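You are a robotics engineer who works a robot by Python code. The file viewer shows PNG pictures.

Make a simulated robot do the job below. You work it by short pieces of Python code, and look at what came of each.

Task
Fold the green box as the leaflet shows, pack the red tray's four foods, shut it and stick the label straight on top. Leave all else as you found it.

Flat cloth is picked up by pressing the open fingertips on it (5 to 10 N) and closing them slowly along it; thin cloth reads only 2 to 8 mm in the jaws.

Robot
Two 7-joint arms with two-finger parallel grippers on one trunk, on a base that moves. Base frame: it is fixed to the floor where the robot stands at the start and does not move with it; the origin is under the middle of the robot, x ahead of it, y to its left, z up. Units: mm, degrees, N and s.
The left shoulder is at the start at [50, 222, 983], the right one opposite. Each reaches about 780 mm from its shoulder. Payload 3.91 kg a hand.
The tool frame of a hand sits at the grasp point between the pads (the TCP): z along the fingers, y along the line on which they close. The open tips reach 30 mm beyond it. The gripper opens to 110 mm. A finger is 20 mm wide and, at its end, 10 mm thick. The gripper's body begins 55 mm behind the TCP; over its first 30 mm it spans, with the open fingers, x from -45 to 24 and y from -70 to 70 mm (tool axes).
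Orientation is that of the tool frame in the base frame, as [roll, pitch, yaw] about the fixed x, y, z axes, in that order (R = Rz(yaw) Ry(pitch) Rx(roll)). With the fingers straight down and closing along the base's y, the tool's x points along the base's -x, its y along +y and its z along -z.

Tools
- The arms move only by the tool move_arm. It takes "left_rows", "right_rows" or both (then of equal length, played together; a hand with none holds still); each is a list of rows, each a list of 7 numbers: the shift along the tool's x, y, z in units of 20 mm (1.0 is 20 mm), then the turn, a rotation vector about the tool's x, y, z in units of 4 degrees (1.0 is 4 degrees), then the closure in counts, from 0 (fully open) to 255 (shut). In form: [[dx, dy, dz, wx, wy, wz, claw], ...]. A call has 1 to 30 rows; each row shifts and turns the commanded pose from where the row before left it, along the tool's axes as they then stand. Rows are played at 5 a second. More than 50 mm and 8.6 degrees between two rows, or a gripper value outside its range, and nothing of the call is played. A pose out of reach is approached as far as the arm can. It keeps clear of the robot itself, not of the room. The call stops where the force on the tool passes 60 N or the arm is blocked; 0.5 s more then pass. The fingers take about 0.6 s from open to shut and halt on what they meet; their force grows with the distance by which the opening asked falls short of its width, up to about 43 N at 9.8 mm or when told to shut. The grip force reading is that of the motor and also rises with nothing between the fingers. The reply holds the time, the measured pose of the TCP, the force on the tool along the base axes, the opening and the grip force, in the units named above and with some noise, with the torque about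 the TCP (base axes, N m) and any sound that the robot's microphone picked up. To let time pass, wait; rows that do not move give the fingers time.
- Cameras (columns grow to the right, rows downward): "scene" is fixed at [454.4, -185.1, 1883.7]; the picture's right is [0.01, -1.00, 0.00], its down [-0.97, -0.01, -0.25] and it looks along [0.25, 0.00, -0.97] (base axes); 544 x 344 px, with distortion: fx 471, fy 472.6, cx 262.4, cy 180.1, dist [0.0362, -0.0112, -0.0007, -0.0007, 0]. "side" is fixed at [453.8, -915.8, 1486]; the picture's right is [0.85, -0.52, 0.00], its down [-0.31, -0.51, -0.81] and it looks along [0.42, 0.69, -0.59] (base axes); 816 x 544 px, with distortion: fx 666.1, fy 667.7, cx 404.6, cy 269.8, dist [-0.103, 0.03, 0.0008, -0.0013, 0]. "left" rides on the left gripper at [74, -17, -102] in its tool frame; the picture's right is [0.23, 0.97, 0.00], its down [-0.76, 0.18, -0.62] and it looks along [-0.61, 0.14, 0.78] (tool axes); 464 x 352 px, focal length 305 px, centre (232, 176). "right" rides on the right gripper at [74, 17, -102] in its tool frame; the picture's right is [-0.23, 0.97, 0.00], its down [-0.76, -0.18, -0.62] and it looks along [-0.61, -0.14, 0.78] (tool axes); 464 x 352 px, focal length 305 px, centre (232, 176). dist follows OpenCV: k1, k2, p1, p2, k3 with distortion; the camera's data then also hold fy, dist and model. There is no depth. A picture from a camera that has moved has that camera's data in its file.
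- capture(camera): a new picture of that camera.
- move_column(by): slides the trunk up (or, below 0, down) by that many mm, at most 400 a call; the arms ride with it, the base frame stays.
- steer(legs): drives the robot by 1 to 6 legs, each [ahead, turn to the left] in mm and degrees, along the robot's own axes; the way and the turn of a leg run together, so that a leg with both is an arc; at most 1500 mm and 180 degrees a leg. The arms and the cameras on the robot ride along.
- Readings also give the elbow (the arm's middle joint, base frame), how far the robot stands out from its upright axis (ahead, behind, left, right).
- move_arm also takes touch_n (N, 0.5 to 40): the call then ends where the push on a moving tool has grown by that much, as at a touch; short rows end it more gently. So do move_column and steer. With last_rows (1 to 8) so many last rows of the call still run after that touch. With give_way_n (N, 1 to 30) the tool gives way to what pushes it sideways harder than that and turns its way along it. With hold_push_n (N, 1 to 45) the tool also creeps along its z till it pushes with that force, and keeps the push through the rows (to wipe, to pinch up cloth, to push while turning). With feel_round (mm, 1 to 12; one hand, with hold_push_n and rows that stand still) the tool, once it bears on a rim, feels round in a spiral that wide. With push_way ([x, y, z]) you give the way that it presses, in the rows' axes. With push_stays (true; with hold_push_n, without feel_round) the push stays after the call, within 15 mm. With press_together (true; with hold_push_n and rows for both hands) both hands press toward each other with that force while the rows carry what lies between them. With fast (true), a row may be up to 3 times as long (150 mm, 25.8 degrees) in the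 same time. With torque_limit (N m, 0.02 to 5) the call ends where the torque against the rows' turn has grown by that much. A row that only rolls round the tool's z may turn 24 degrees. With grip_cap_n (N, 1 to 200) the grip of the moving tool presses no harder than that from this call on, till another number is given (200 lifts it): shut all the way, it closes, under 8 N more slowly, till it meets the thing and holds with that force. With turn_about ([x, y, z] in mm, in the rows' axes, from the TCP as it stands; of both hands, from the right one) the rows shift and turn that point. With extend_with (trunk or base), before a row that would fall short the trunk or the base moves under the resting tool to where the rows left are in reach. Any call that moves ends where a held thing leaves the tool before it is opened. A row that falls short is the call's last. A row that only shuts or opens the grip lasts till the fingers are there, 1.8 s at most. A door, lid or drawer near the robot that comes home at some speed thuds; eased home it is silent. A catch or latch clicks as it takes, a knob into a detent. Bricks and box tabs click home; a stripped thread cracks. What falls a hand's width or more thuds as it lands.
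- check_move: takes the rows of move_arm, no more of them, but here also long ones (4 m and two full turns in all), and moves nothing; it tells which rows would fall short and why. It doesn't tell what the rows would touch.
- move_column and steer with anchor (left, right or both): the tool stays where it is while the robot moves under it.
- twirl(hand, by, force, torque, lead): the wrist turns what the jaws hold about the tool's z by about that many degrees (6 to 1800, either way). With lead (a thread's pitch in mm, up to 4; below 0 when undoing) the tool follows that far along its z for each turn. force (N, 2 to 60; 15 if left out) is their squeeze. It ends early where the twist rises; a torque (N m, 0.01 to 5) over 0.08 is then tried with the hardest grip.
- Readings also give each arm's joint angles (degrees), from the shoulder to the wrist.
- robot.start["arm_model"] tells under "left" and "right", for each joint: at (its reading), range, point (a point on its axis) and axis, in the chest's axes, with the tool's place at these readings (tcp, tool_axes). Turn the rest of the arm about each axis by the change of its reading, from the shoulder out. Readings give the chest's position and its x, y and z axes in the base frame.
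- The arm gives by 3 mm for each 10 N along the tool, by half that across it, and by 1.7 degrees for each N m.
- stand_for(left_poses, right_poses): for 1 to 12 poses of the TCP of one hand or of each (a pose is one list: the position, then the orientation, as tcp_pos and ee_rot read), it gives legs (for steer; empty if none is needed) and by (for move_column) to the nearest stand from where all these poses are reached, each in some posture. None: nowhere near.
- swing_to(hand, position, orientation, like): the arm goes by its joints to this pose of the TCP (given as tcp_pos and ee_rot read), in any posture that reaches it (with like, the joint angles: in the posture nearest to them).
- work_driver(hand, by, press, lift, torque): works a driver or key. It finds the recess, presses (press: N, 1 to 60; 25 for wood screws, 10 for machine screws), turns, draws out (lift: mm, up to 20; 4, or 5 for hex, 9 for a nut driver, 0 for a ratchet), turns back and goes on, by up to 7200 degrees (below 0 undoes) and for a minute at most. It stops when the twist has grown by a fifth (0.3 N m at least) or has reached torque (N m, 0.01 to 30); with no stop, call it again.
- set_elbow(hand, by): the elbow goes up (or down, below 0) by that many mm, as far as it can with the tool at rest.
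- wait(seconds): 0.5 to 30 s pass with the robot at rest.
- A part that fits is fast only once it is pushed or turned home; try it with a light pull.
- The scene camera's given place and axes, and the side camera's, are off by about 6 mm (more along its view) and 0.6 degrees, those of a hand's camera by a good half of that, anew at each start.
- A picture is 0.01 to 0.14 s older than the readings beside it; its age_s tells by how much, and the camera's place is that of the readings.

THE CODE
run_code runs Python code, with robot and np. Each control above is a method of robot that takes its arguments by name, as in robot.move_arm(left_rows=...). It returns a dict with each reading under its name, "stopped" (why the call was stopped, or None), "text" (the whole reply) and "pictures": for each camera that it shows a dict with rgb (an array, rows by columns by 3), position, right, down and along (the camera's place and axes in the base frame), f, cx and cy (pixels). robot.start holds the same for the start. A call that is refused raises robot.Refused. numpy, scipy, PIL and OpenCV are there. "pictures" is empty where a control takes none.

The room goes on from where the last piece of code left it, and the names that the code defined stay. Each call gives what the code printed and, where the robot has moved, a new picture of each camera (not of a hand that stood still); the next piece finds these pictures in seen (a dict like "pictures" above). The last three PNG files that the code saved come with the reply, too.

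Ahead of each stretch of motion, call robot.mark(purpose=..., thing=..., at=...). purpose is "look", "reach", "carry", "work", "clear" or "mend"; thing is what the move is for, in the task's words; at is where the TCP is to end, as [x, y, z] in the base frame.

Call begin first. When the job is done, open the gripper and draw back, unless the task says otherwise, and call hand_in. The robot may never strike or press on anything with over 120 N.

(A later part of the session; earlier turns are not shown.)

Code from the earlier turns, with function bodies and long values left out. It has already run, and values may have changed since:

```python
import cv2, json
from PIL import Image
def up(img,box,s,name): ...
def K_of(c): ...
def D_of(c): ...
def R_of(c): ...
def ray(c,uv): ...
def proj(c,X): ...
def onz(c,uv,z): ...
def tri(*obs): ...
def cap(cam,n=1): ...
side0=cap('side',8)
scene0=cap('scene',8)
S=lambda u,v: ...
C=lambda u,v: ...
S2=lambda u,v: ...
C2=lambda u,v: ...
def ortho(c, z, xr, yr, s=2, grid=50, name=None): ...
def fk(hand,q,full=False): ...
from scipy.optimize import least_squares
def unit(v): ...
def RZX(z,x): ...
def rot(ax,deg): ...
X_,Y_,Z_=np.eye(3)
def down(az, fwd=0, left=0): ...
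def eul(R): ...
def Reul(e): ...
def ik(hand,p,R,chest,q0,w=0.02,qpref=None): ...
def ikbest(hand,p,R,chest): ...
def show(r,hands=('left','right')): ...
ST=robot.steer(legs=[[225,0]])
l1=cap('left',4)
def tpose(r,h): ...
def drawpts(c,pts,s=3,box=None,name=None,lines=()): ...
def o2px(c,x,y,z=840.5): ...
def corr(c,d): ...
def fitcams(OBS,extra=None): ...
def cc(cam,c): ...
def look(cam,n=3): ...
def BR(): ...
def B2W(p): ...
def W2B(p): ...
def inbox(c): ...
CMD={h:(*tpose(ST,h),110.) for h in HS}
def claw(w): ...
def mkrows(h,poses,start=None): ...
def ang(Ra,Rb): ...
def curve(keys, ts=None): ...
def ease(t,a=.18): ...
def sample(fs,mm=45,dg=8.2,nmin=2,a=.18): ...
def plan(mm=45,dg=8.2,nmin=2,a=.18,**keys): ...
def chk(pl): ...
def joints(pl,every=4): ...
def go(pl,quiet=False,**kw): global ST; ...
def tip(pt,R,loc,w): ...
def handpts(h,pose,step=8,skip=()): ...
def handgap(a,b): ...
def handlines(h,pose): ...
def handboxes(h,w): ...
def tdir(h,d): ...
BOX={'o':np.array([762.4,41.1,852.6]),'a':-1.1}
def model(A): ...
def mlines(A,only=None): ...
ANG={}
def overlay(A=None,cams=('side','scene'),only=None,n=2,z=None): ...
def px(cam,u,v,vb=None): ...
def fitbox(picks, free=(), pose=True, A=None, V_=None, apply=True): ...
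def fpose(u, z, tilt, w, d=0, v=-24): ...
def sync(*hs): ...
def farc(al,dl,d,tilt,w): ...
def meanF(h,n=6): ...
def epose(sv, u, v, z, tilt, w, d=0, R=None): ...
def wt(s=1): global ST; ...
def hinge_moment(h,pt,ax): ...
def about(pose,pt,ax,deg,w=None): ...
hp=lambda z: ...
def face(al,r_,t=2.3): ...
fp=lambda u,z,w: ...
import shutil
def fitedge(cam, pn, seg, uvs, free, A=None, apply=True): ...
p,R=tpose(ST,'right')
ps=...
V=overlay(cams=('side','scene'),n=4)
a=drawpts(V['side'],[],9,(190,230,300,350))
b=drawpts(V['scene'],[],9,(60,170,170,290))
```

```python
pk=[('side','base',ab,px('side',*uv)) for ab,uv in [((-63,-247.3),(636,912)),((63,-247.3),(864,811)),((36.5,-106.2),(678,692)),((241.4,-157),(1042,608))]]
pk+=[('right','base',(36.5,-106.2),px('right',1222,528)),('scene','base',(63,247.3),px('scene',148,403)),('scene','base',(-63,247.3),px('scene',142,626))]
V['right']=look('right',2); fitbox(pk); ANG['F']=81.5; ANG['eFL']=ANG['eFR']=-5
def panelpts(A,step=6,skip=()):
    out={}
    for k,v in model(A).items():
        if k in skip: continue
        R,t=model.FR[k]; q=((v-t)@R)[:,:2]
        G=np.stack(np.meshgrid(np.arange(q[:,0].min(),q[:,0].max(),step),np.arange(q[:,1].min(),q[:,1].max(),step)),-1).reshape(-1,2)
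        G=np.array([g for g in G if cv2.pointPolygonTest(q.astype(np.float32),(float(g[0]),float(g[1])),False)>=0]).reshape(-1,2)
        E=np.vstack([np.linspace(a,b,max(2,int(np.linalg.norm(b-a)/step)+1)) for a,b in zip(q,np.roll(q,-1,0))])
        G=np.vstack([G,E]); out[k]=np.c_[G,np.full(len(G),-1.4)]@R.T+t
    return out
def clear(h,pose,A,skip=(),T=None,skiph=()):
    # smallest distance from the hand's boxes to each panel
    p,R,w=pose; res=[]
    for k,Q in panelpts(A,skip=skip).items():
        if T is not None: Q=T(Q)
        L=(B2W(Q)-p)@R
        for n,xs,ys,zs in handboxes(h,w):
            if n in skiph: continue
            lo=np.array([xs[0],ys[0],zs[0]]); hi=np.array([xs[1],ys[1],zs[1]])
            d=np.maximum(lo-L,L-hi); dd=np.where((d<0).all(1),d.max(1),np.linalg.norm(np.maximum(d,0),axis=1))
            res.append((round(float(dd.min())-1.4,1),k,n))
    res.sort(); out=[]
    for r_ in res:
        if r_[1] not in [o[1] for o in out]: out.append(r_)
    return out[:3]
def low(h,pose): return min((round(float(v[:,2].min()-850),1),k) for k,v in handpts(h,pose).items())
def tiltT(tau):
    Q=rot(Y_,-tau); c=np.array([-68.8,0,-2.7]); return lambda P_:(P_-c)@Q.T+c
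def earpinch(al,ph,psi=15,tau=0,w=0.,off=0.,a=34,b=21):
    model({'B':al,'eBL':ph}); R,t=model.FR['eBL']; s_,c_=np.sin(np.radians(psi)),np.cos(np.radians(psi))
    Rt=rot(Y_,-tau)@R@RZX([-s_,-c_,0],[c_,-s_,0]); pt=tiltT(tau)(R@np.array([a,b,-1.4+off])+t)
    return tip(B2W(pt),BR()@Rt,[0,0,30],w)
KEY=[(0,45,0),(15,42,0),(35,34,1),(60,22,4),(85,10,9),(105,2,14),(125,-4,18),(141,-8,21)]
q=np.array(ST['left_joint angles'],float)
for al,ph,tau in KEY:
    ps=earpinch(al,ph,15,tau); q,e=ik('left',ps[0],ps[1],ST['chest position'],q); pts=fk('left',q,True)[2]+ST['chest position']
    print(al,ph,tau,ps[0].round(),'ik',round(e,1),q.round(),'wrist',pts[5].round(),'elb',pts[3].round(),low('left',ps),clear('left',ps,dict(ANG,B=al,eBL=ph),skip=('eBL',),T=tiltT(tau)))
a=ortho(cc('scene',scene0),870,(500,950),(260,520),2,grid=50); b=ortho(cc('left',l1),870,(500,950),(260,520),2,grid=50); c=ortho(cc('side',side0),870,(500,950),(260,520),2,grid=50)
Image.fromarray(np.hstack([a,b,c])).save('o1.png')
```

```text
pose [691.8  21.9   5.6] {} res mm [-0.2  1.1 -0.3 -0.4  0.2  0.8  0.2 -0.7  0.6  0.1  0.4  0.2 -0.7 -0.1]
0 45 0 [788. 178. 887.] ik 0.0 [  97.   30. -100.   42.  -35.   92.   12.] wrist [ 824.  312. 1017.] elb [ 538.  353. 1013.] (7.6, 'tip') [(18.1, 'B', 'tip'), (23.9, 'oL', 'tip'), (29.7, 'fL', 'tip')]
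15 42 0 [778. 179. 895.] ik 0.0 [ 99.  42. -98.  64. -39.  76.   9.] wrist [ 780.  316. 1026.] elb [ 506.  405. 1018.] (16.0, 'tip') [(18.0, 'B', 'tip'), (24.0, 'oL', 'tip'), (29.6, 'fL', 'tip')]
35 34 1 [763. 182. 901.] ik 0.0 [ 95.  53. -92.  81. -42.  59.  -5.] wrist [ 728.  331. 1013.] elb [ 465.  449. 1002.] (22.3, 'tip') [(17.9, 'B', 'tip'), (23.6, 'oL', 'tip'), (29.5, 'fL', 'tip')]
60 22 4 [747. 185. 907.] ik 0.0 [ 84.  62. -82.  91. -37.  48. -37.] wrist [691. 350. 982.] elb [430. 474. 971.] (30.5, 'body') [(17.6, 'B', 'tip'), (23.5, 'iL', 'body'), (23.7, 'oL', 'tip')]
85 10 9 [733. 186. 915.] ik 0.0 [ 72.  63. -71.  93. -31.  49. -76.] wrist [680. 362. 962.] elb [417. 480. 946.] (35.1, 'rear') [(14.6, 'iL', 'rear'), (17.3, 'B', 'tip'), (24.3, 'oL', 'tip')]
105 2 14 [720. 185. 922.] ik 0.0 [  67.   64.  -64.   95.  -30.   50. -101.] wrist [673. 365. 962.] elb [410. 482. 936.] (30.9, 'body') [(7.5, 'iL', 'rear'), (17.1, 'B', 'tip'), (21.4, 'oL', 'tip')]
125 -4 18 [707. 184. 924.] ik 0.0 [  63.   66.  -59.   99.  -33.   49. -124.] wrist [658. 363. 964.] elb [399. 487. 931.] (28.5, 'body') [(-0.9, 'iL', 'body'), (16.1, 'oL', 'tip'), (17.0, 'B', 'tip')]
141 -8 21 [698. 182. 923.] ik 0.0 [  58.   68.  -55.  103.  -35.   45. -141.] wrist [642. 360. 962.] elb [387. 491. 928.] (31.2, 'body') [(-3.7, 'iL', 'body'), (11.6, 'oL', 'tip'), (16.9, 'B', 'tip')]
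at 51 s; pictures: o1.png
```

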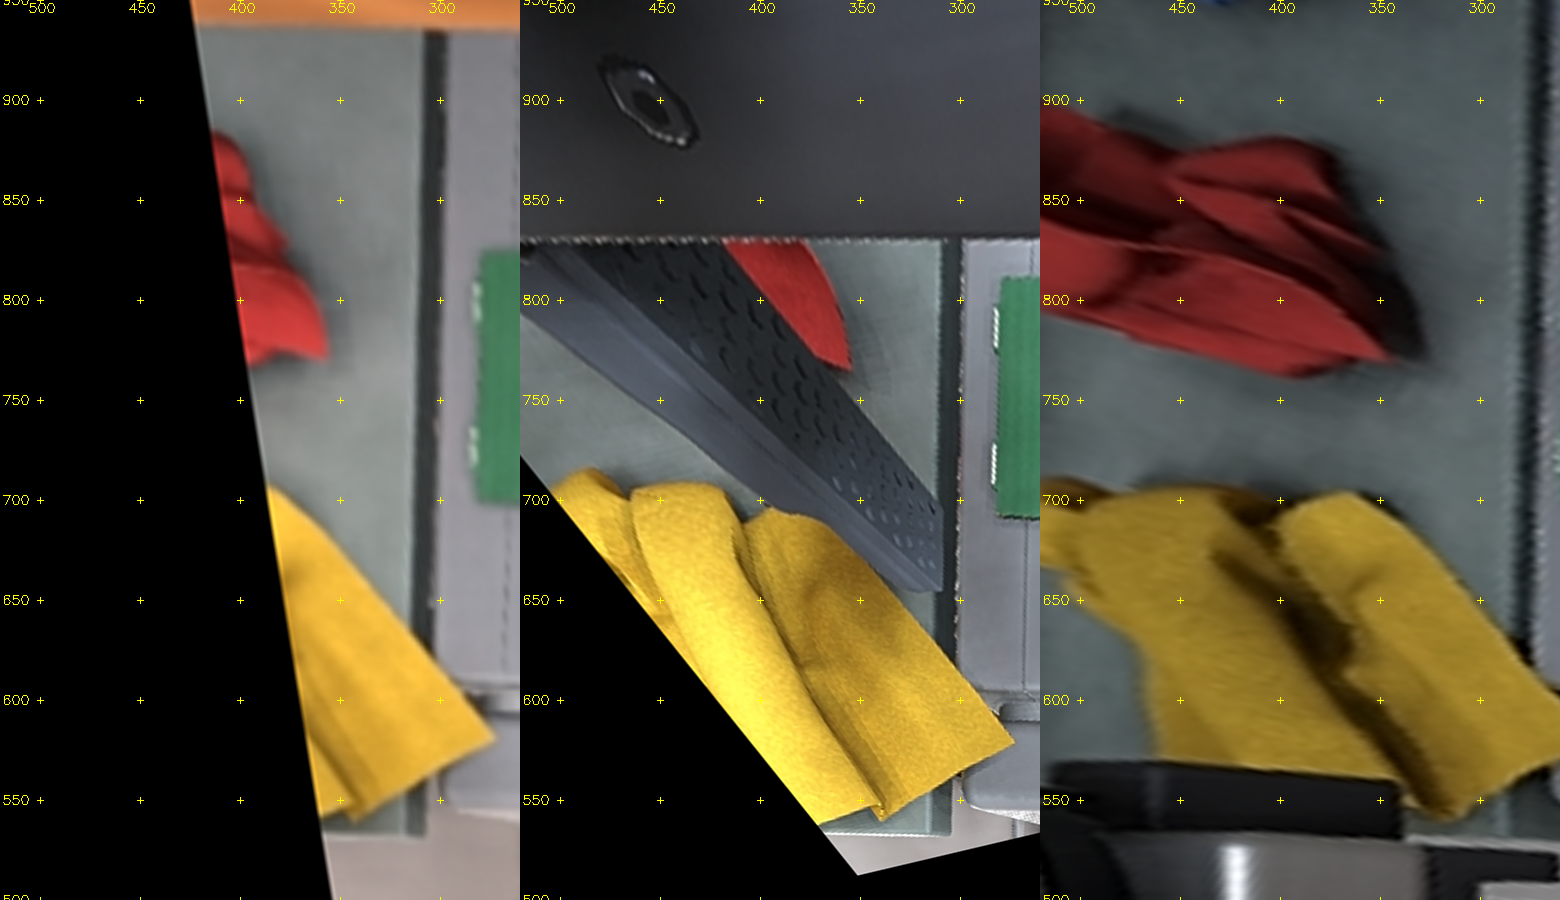

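```python
sync('right')
Rr=BR()@down(90); hold=lambda w,h=25:tip(B2W([-70.6,-28,h]),Rr,[0,0,30],w)
robot.mark(purpose='work',thing='front wall of the green box',at=list(hold(0)[0].round()))
r=go({'right':[hold(30,29),hold(12),hold(0),hold(0)]},grip_cap_n=43)
p,R,w=CMD['left']
e0=lambda v,z:epose(1,101,v,z,3,100)
robot.mark(purpose='reach',thing='back wall of the green box',at=list(e0(180,-2)[0].round()))
r=go({'left':[(p+[0,0,9],R,w),(p+[0,3,16],R,w),e0(172,7),e0(180,5),e0(181,1),e0(180,-1.6),e0(180,-1.6)]})
p,R=tpose(ST,'left'); print('pad edge',W2B(p+R@[0,-50.4,30]),'outer',W2B(p+R@[0,-60,30]),'inner finger',W2B(p+R@[0,50.4,30])); show(ST,('right',))
ANG['F']=90; V=overlay(cams=('side','left'))
```

```text
err right [ 0.7 -0.4  0.5] 0.7
t 52.9 stopped: None
  right [624.9 -13.2 908.1] [179.4  -0.3  95.5] F [ 3.8  2.9 -0.1] M [ 0.02 -0.24 -0.01] w 2.4 g 43.2 q [ 120.   16. -105.   96.  -62.   82.  -21.]
  chest [222.0, 0.1, 985.1] ["right joints allow a turn about the tool's z of: [230.0, -150.0]"]
  err left [ 1.2 -0.   0. ] 0.3
t 54.5 stopped: None
  left [780.7 162.7 883.6] [177.    0.2   5.4] F [ 0.  -0.5  0.6] M [-0.03  0.   -0.01] w 101.0 g 0.1 q [ 115.   23. -118.   65.  -59.   83.   40.]
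  chest [223.8, -0.2, 983.8] ["left joints allow a turn about the tool's z of: [210.0, -140.0]"]
pad edge [102.16470959 180.25096113  -1.59641965] outer [102.18865835 189.83777491  -2.09884177] inner finger [101.91324759  79.58941643   3.6790126 ]
t 54.5 stopped: None
  right [625.  -12.6 906.7] [179.9  -0.4  95.4] F [-0.4  0.5  0.1] M [ 0.13 -0.01 -0.02] w 2.6 g 42.8 q [ 120.   16. -105.   96.  -62.   82.  -21.]
  chest [223.8, -0.2, 983.8] ["left joints allow a turn about the tool's z of: [210.0, -140.0]"]
at 54 s; pictures: scene, right, left, side, side.png, left.png
```

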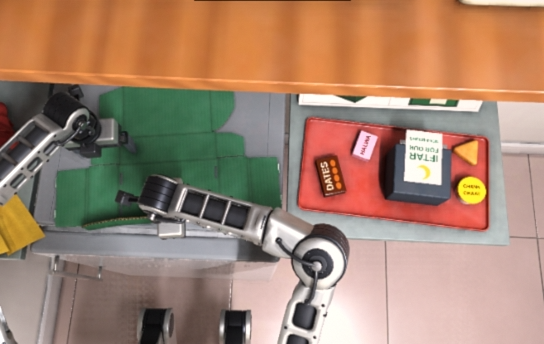

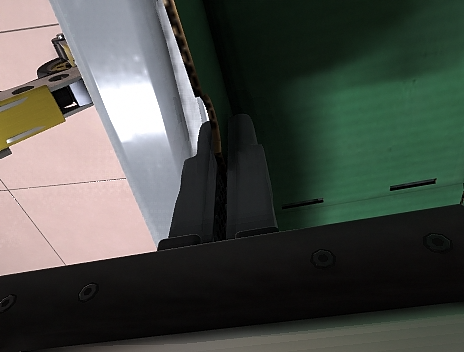

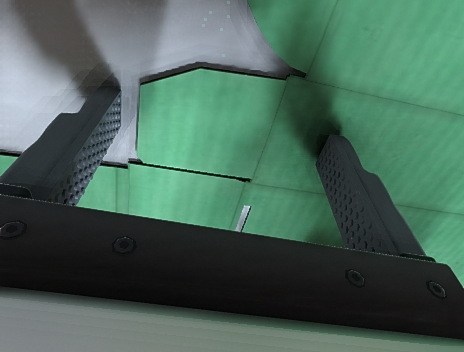

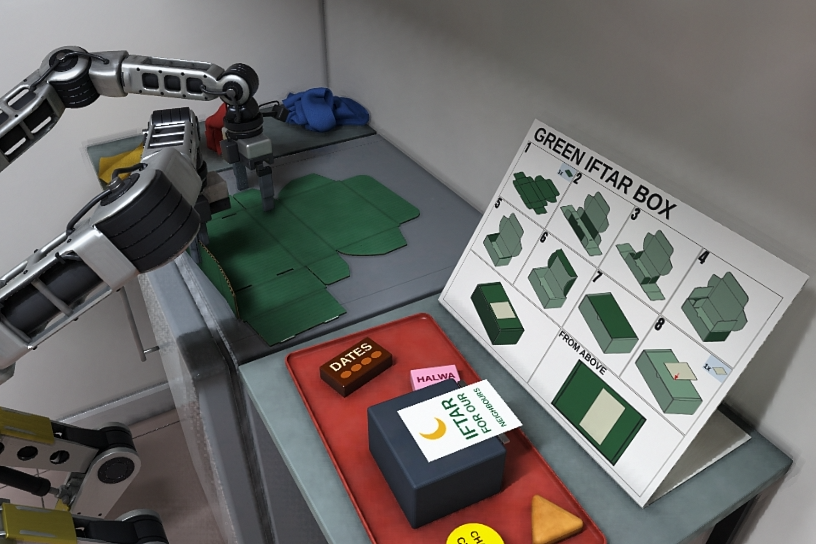

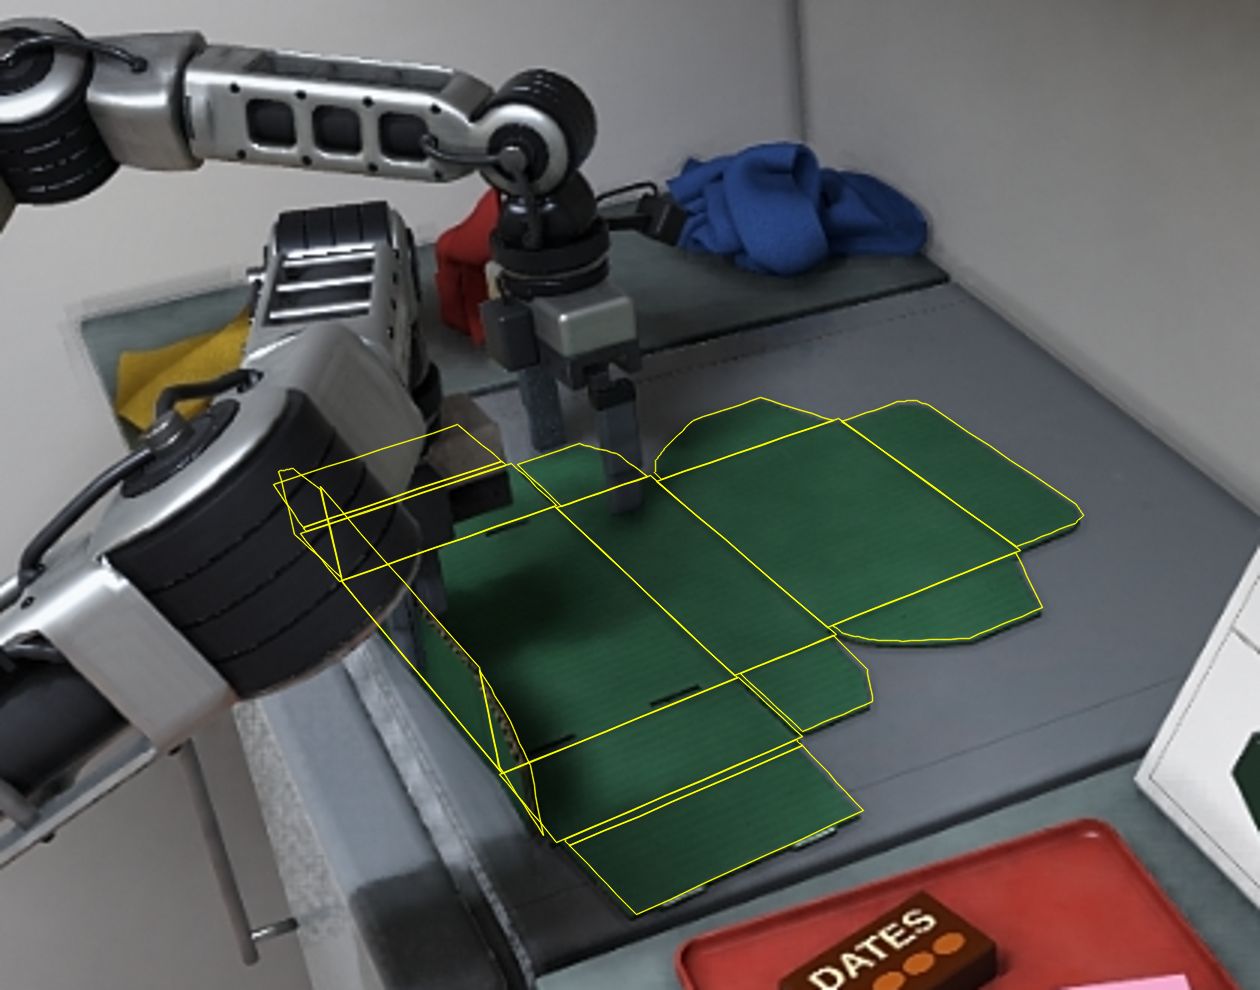

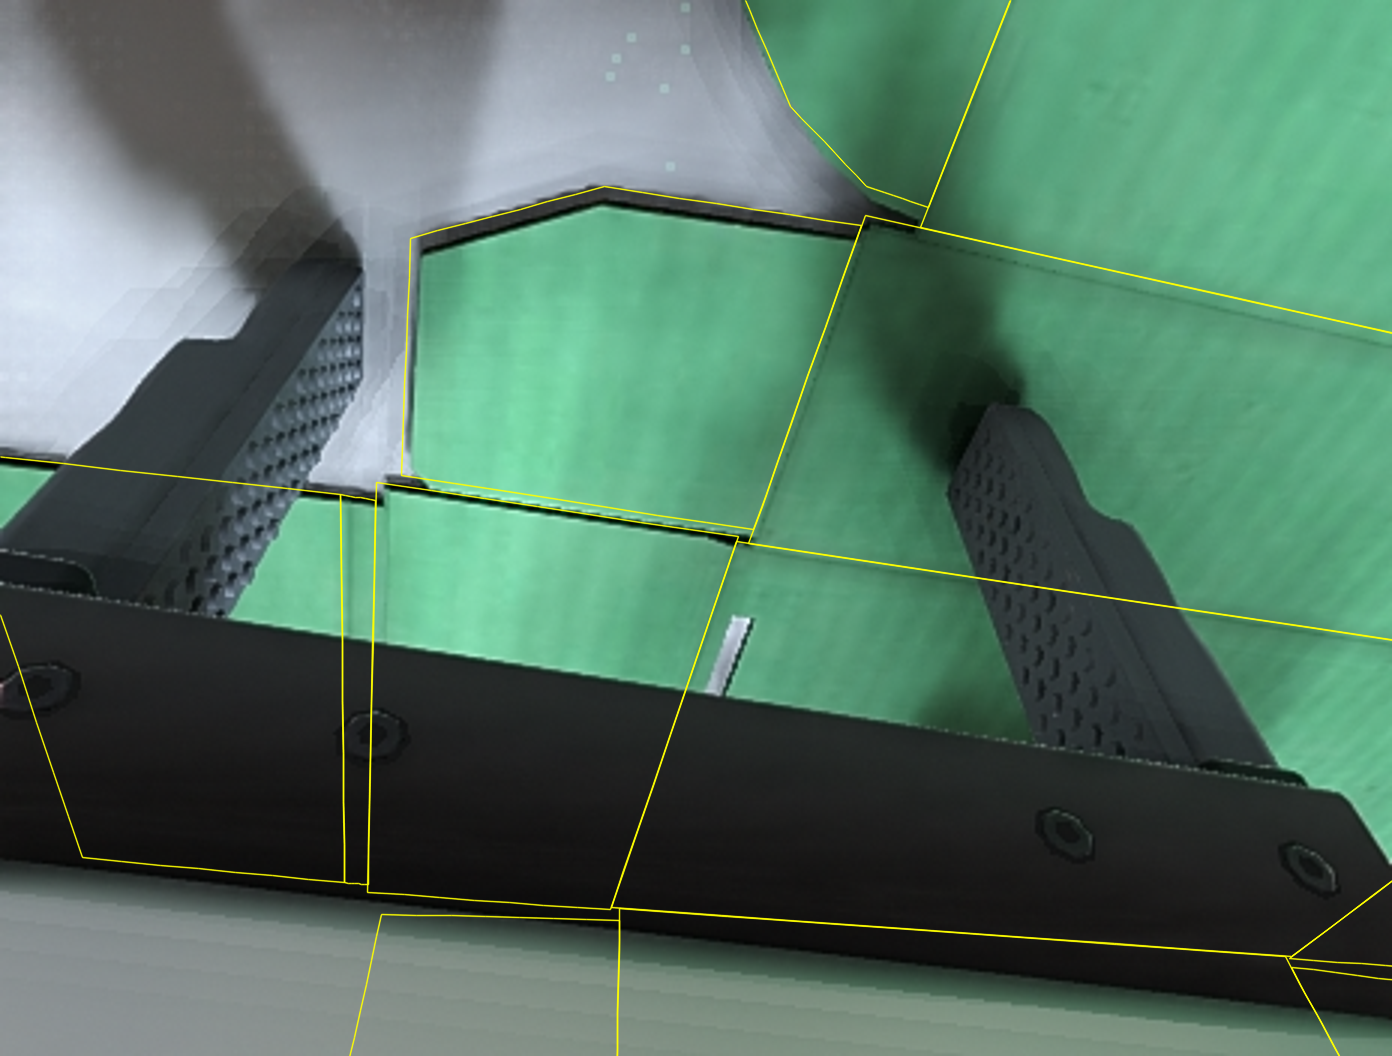

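```python
BOX['o'][:2]=B2W([-1.5,-1.2,0])[:2]
def earc(ph,dl,d,tilt,w,u=102):
    a=np.radians(ph); r_=64.2-dl; return epose(1,u,109.8+r_*np.cos(a),-1.2+r_*np.sin(a),tilt,w,d)
ps=[earc(0,-2,1.1,3,100),earc(0,3,1.1,3,100),earc(0,3.6,1.1,3,100)]+[earc(*k) for k in [(3,3.6,1.1,3,100),(8,3.6,1.1,4,100),(15,3.4,1.2,7,95),(23,3,1.5,12,85),(31,2.5,2,18,75),(38,2,3,24,65),(44,1,5,30,55)]]
robot.mark(purpose='work',thing='back ear of the green box',at=list(ps[-1][0].round()))
r=go({'left':ps}); show(ST,('right',))
ANG['eBL']=44; V=overlay(cams=('side','left'))
```

```text
err left [ 0.4 -1.  -0.3] 0.2
t 56.9 stopped: None
  left [778.4 172.7 930.4] [150.    0.2   5.5] F [0.3 0.  0.5] M [ 0.02  0.02 -0.02] w 55.2 g 0.1 q [ 112.   37. -108.   67.  -46.   77.   31.]
  chest [224.1, 1.0, 984.7] ["left joints allow a turn about the tool's z of: [210.0, -150.0]"]
t 56.9 stopped: None
  right [625.  -12.6 906.5] [179.9  -0.3  95.4] F [-1.2  0.6  1. ] M [0.02 0.   0.03] w 2.6 g 43.6 q [ 120.   16. -105.   96.  -62.   82.  -21.]
  chest [224.1, 1.0, 984.7] ["left joints allow a turn about the tool's z of: [210.0, -150.0]"]
at 57 s; pictures: scene, left, side, side.png, left.png
```

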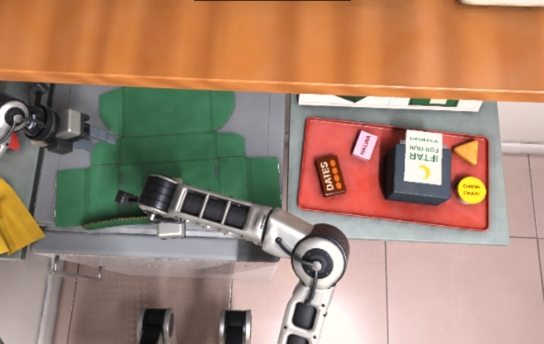

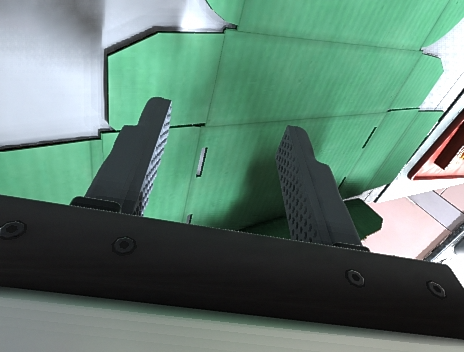

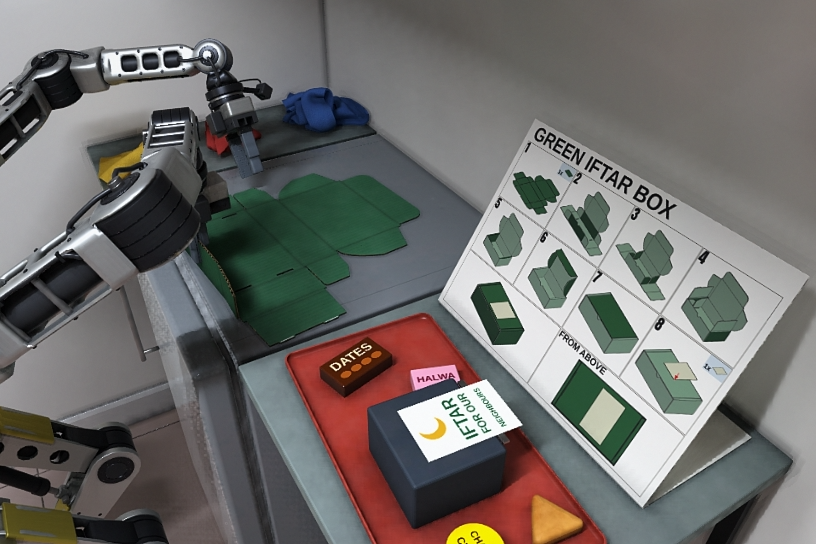

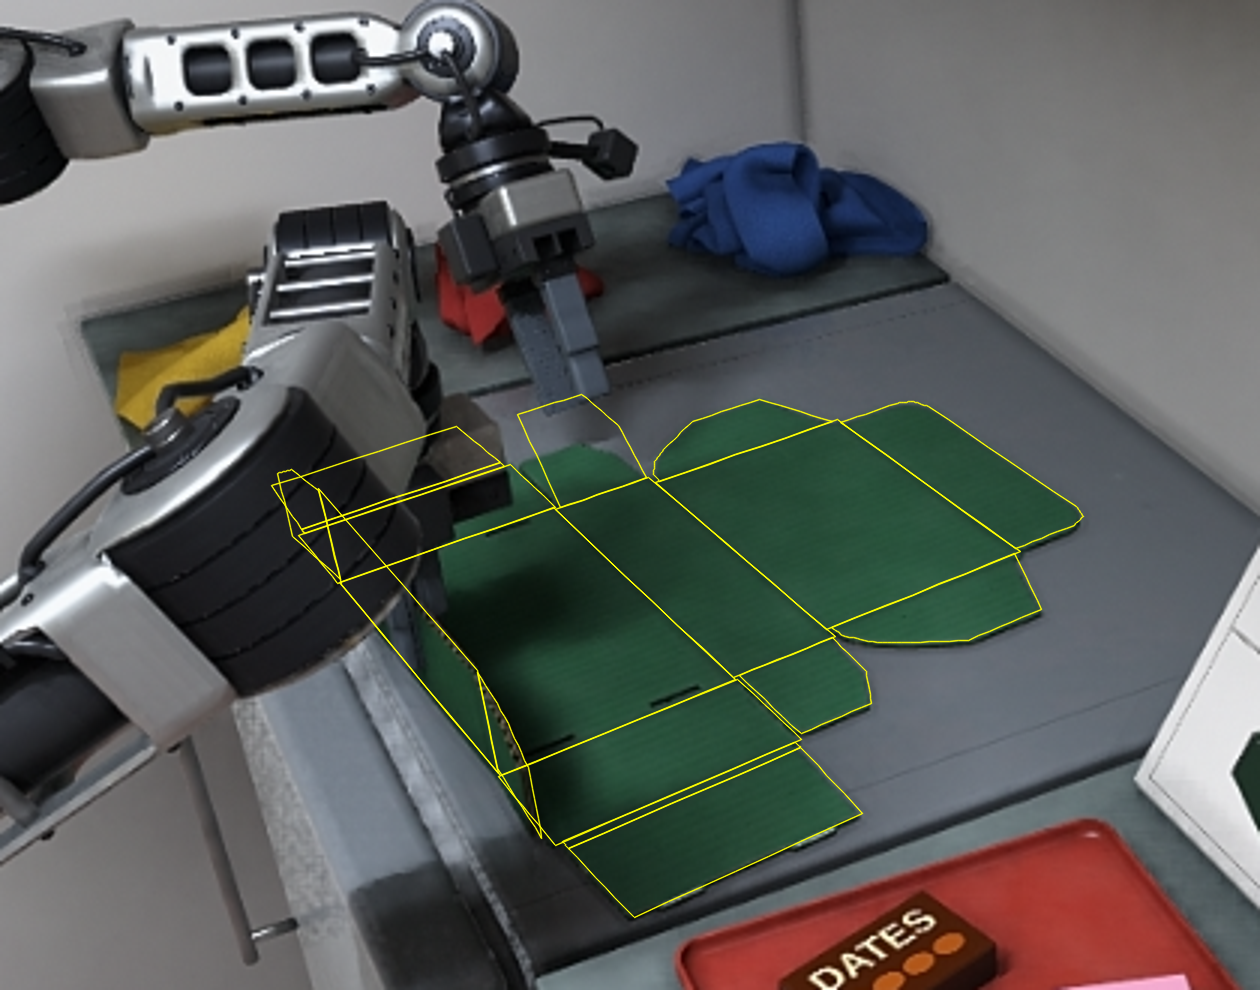

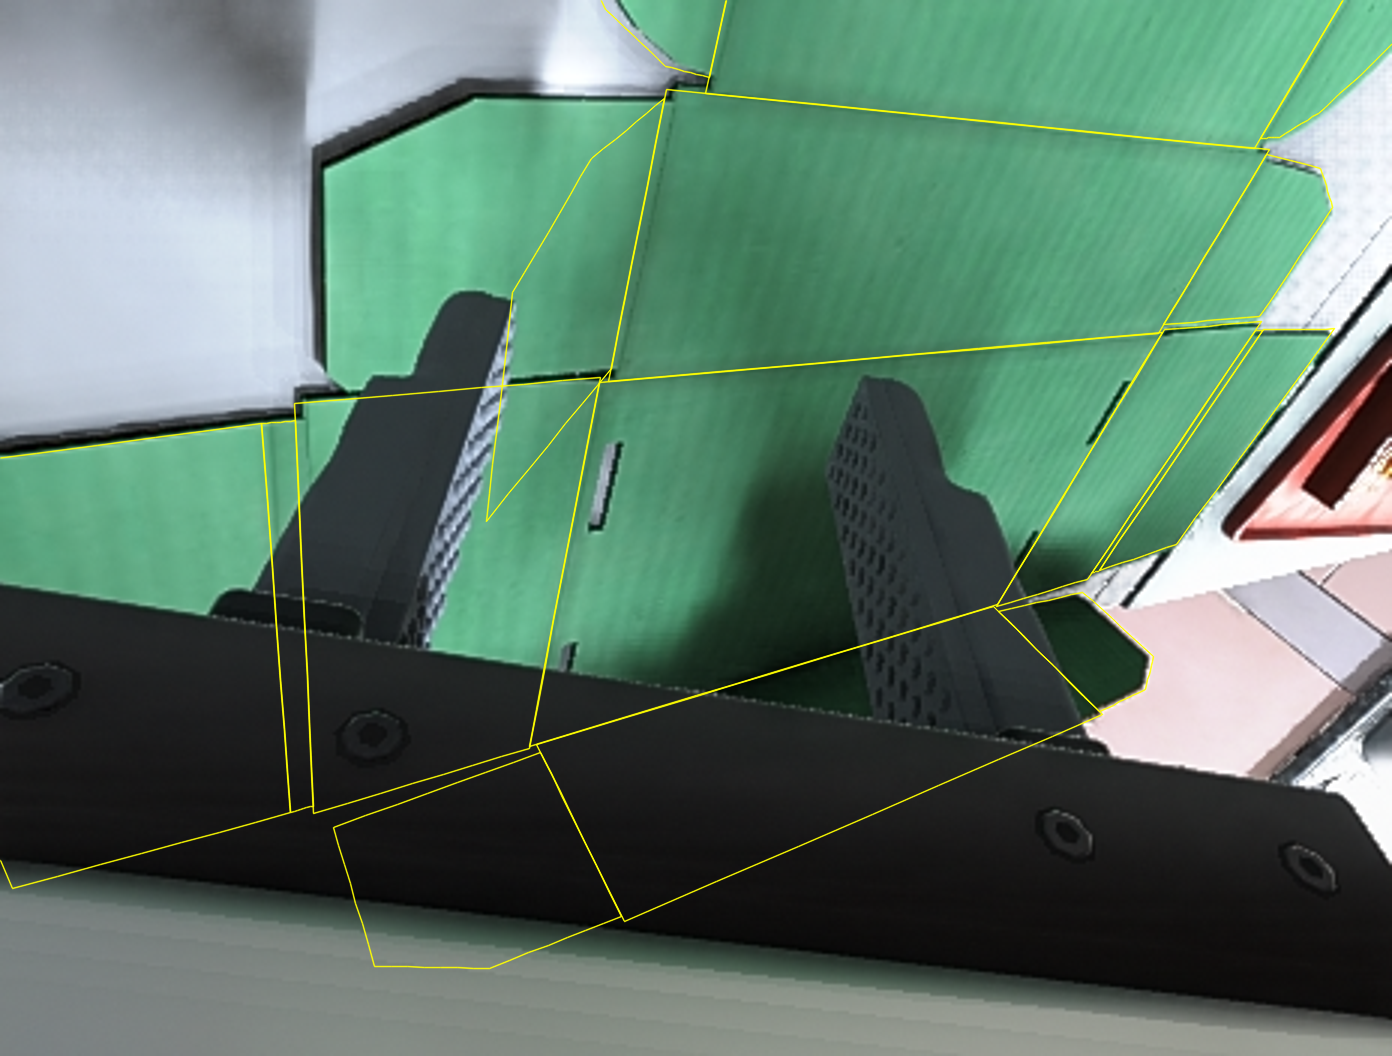

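```python
BOX['o'][:2]=B2W([0,-.6,0])[:2]
HOLD=CMD['right']; axU=BR()@X_; pivR=B2W([0,-112,-2.7])
def upose(v,z,tilt,w,u=106,psi=0,d=0):
    R=BR()@down(0,0,-tilt); R=R@rot(Y_,-psi) if psi else R
    return tip(B2W([u,v,z]),R,[0,-w/2,30-d],w)
print(upose(180,12,50,40,psi=15)[1][:,2]@BR(), earpinch(0,40)[1][:,2]@BR())
pl=plan(right=[about(HOLD,pivR,axU,2),about(HOLD,pivR,axU,6.5)],left=[upose(180,38,40,48,psi=6),upose(187,24,48,42,psi=12),upose(181,13,50,40,u=110,psi=15)],mm=15,dg=6)
chk(pl); print([low('left',q) for q in pl['left']])
robot.mark(purpose='mend',thing='back ear of the green box',at=list(pl['left'][-1][0].round()))
r=go(pl)
def overlayT(T,A=None,cams=('side','left')):
    global V
    A=ANG if A is None else A; V={}
    for cam in cams:
        c=V[cam]=look(cam,2); box,s_={'side':((60,40,480,370),3),'scene':((20,70,330,300),4)}.get(cam,(None,3))
        drawpts(c,[],s_,box,cam+'.png',[B2W(T(np.vstack([v,v[:1]]))) for v in model(A).values()])
rollT=lambda deg,v0=-112:(lambda P_:(P_-[0,v0,-2.7])@rot(X_,deg).T+[0,v0,-2.7])
ANG['eBL']=0; overlayT(rollT(6.5))
```

```text
[-0.25881905 -0.73994211 -0.62088515] [-0.25881905 -0.73994211 -0.62088515]
8 rows: every row is in reach
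[(35.7, 'tip'), (34.9, 'tip'), (34.1, 'tip'), (33.0, 'tip'), (28.3, 'tip'), (20.7, 'tip'), (11.1, 'tip'), (6.3, 'tip')]
  err right [-1.3  0.1 -0.7] 0.5
  err left [-0.4 -0.1 -1.2] 0.3
t 59.3 stopped: None
  right [623.6 -19.7 916.2] [-179.8   -6.1   95.4] F [ 0.  -0.6  0.8] M [-0.25 -0.04 -0.03] w 2.6 g 43.1 q [ 119.   21. -103.   98.  -61.   80.  -23.]
  left [788.8 220.8 898.3] [129.    9.8  -6.2] F [0.7 0.  0.5] M [ 0.    0.   -0.01] w 40.3 g 0.0 q [  96.   31. -100.   35.  -30.   99.    6.]
  chest [224.2, 1.0, 984.7] ["left joints allow a turn about the tool's z of: [180.0, -170.0]", "right joints allow a turn about the tool's z of: [230.0, -150.0]"]
at 59 s; pictures: scene, right, left, side, side.png, left.png
```

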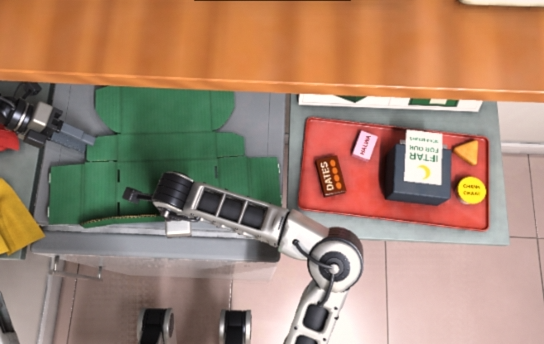

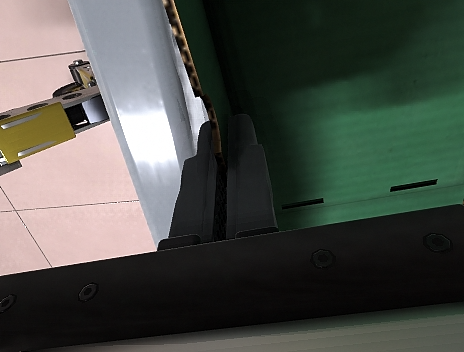

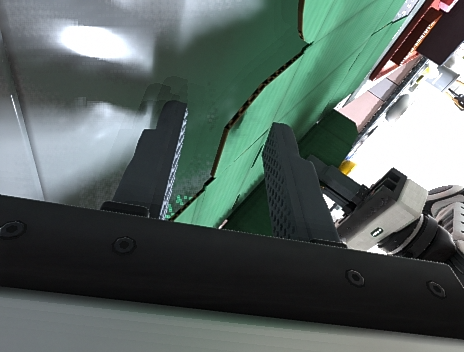

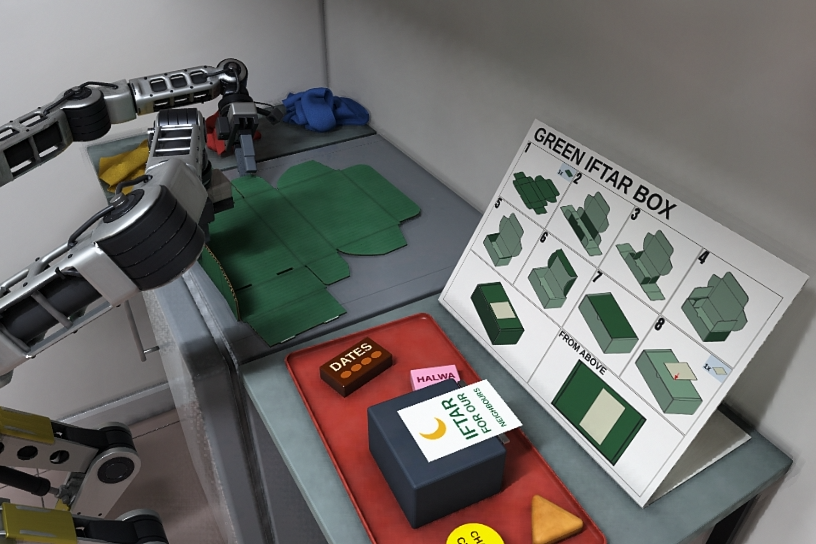

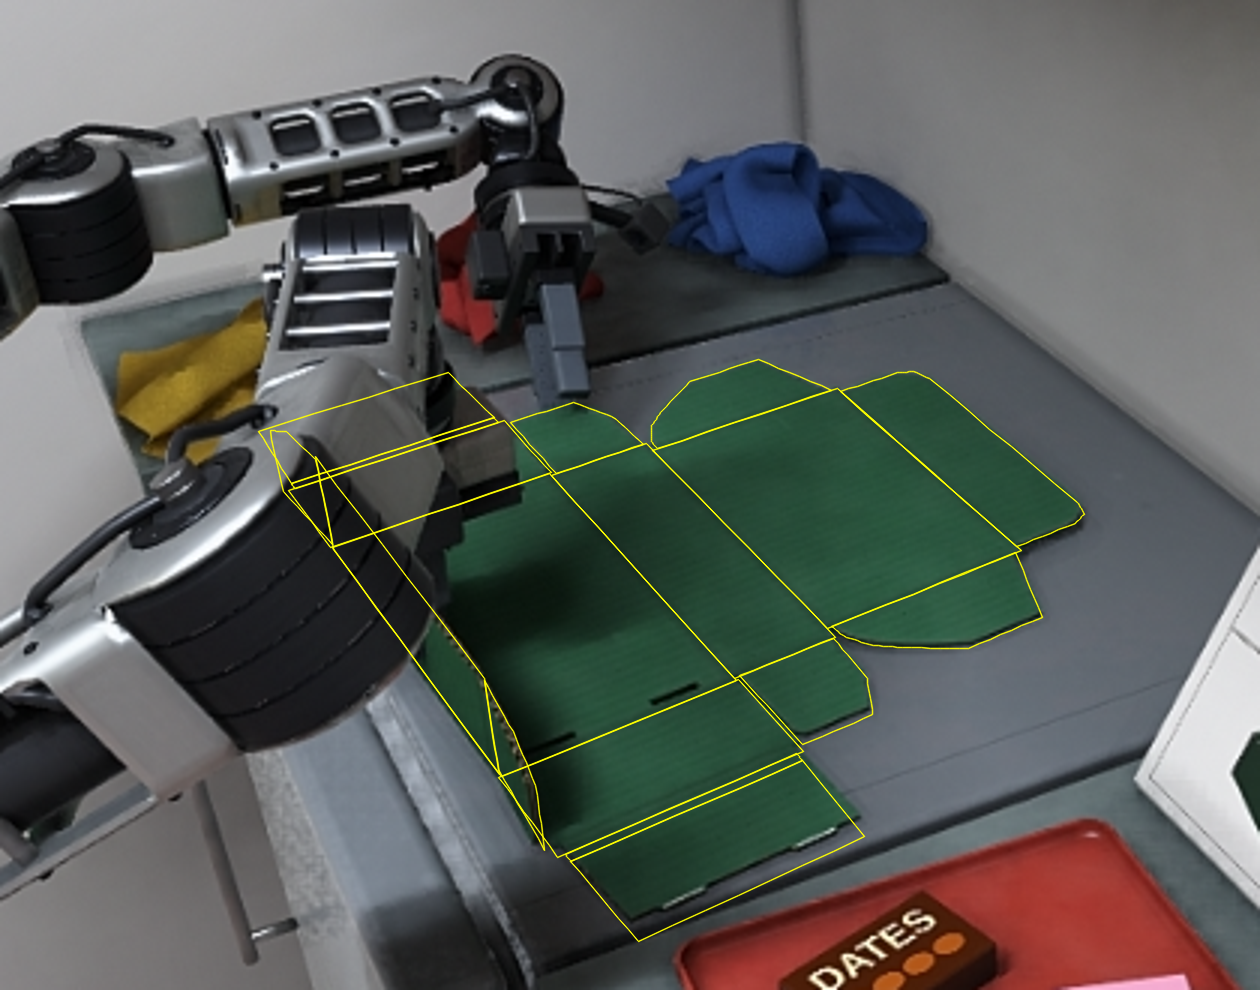

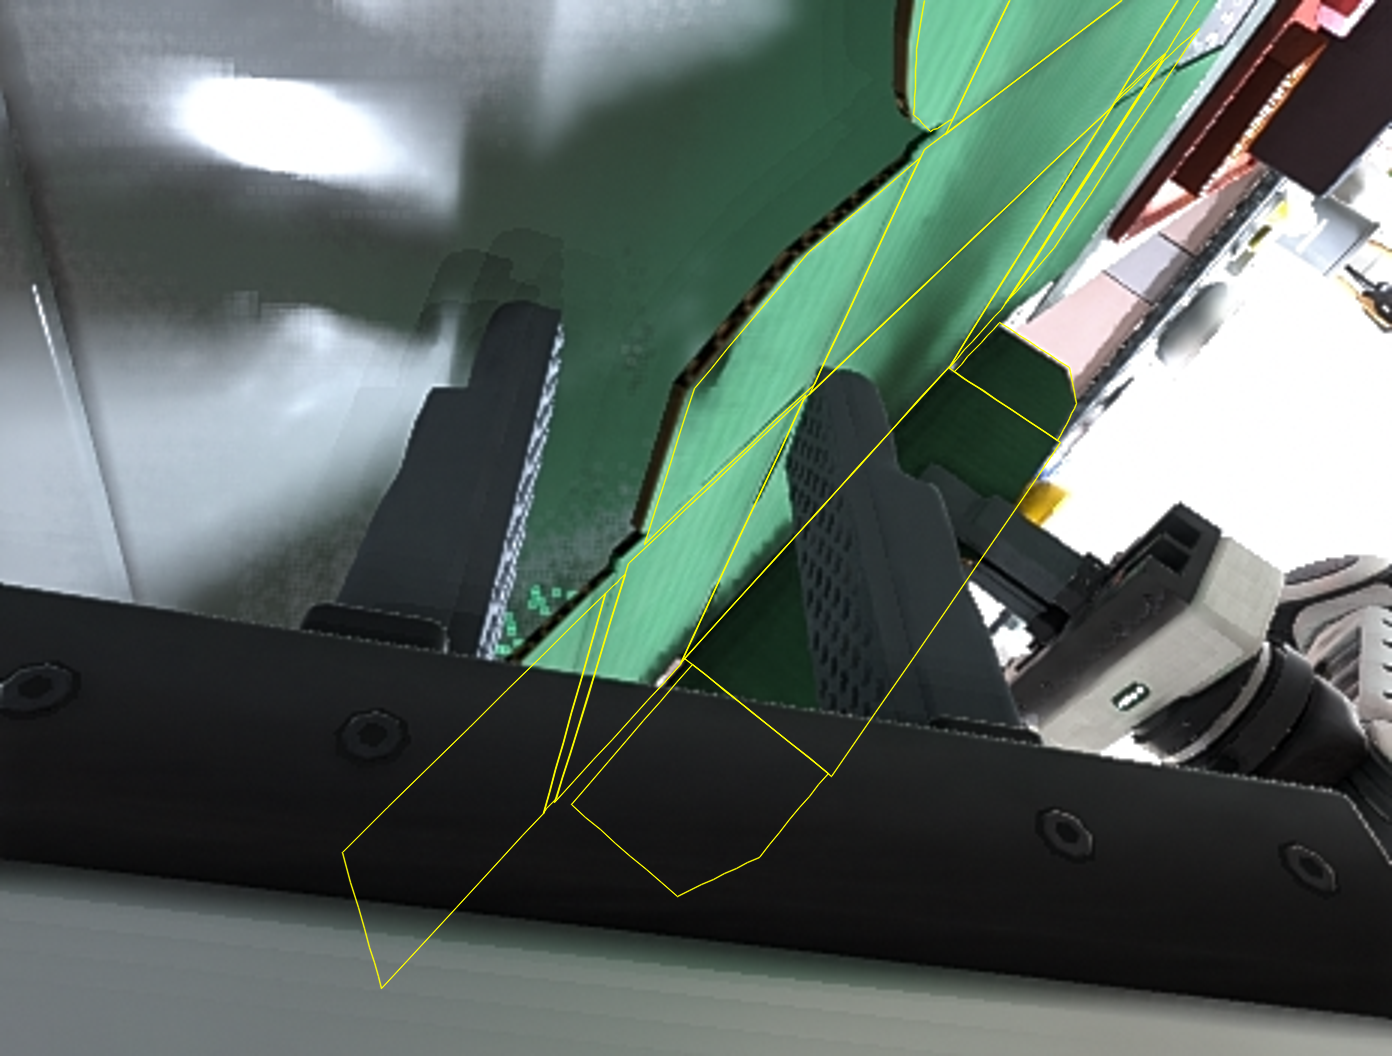

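```python
EP=lambda al,ph,tau=0,w=0.:earpinch(al,ph,15,tau,w,max(w/2-1.4,0),a=38)
L=[upose(170,13.5,50,38,u=110,psi=15),upose(158,15,50,34,u=109,psi=15),upose(147,16,49,28,u=108,psi=15),upose(136,15,47,22,u=107,psi=15),EP(0,44,0,16),EP(0,45,0,10)]
Rr_=[about(HOLD,pivR,axU,a) for a in (6.5,5.5,3.8,2,.5,0)]
print([low('left',q) for q in L])
robot.mark(purpose='reach',thing='back ear of the green box',at=list(L[-1][0].round()))
r=go({'left':L,'right':Rr_})
ANG['eBL']=45; V=overlay(cams=('left',)); shutil.copy('left.png','a.png')
r=go({'left':[EP(0,45,0,3),EP(0,45),EP(0,45)]},grip_cap_n=43)
V=overlay(cams=('side','left'))
```

```text
[(6.8, 'tip'), (8.3, 'tip'), (9.4, 'tip'), (8.5, 'tip'), (6.2, 'tip'), (6.6, 'tip')]
  err left [0.2 0.8 0.6] 0.6
  err right [-1.3  0.1 -0.9] 0.7
t 61.0 stopped: None
  left [790.8 174.8 890.1] [133.9  11.   -5.5] F [-0.6 -0.1 -0.2] M [-0.02 -0.01  0.02] w 9.7 g 0.7 q [  97.   29. -101.   41.  -33.   93.   12.]
  right [622.9 -12.7 906.7] [-179.8   -0.6   95.3] F [ 0.7 -0.5 -0.4] M [ 0.09 -0.07 -0.18] w 2.6 g 43.1 q [ 120.   16. -104.   96.  -62.   82.  -21.]
  chest [224.2, 1.0, 984.7] ["left joints allow a turn about the tool's z of: [190.0, -170.0]", "right joints allow a turn about the tool's z of: [230.0, -150.0]"]
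  err left [-0.9  0.2  0.9] 0.4
t 61.7 stopped: None
  left [789.4 176.7 887.8] [133.8  10.8  -5.5] F [-0.3 -0.4 -0.2] M [-0.07 -0.01 -0.03] w 1.8 g 43.1 q [  97.   29. -101.   41.  -33.   93.   12.]
  chest [224.1, 1.0, 984.7] ["left joints allow a turn about the tool's z of: [190.0, -170.0]"]
at 62 s; pictures: scene, right, left, side, a.png, side.png, left.png
```

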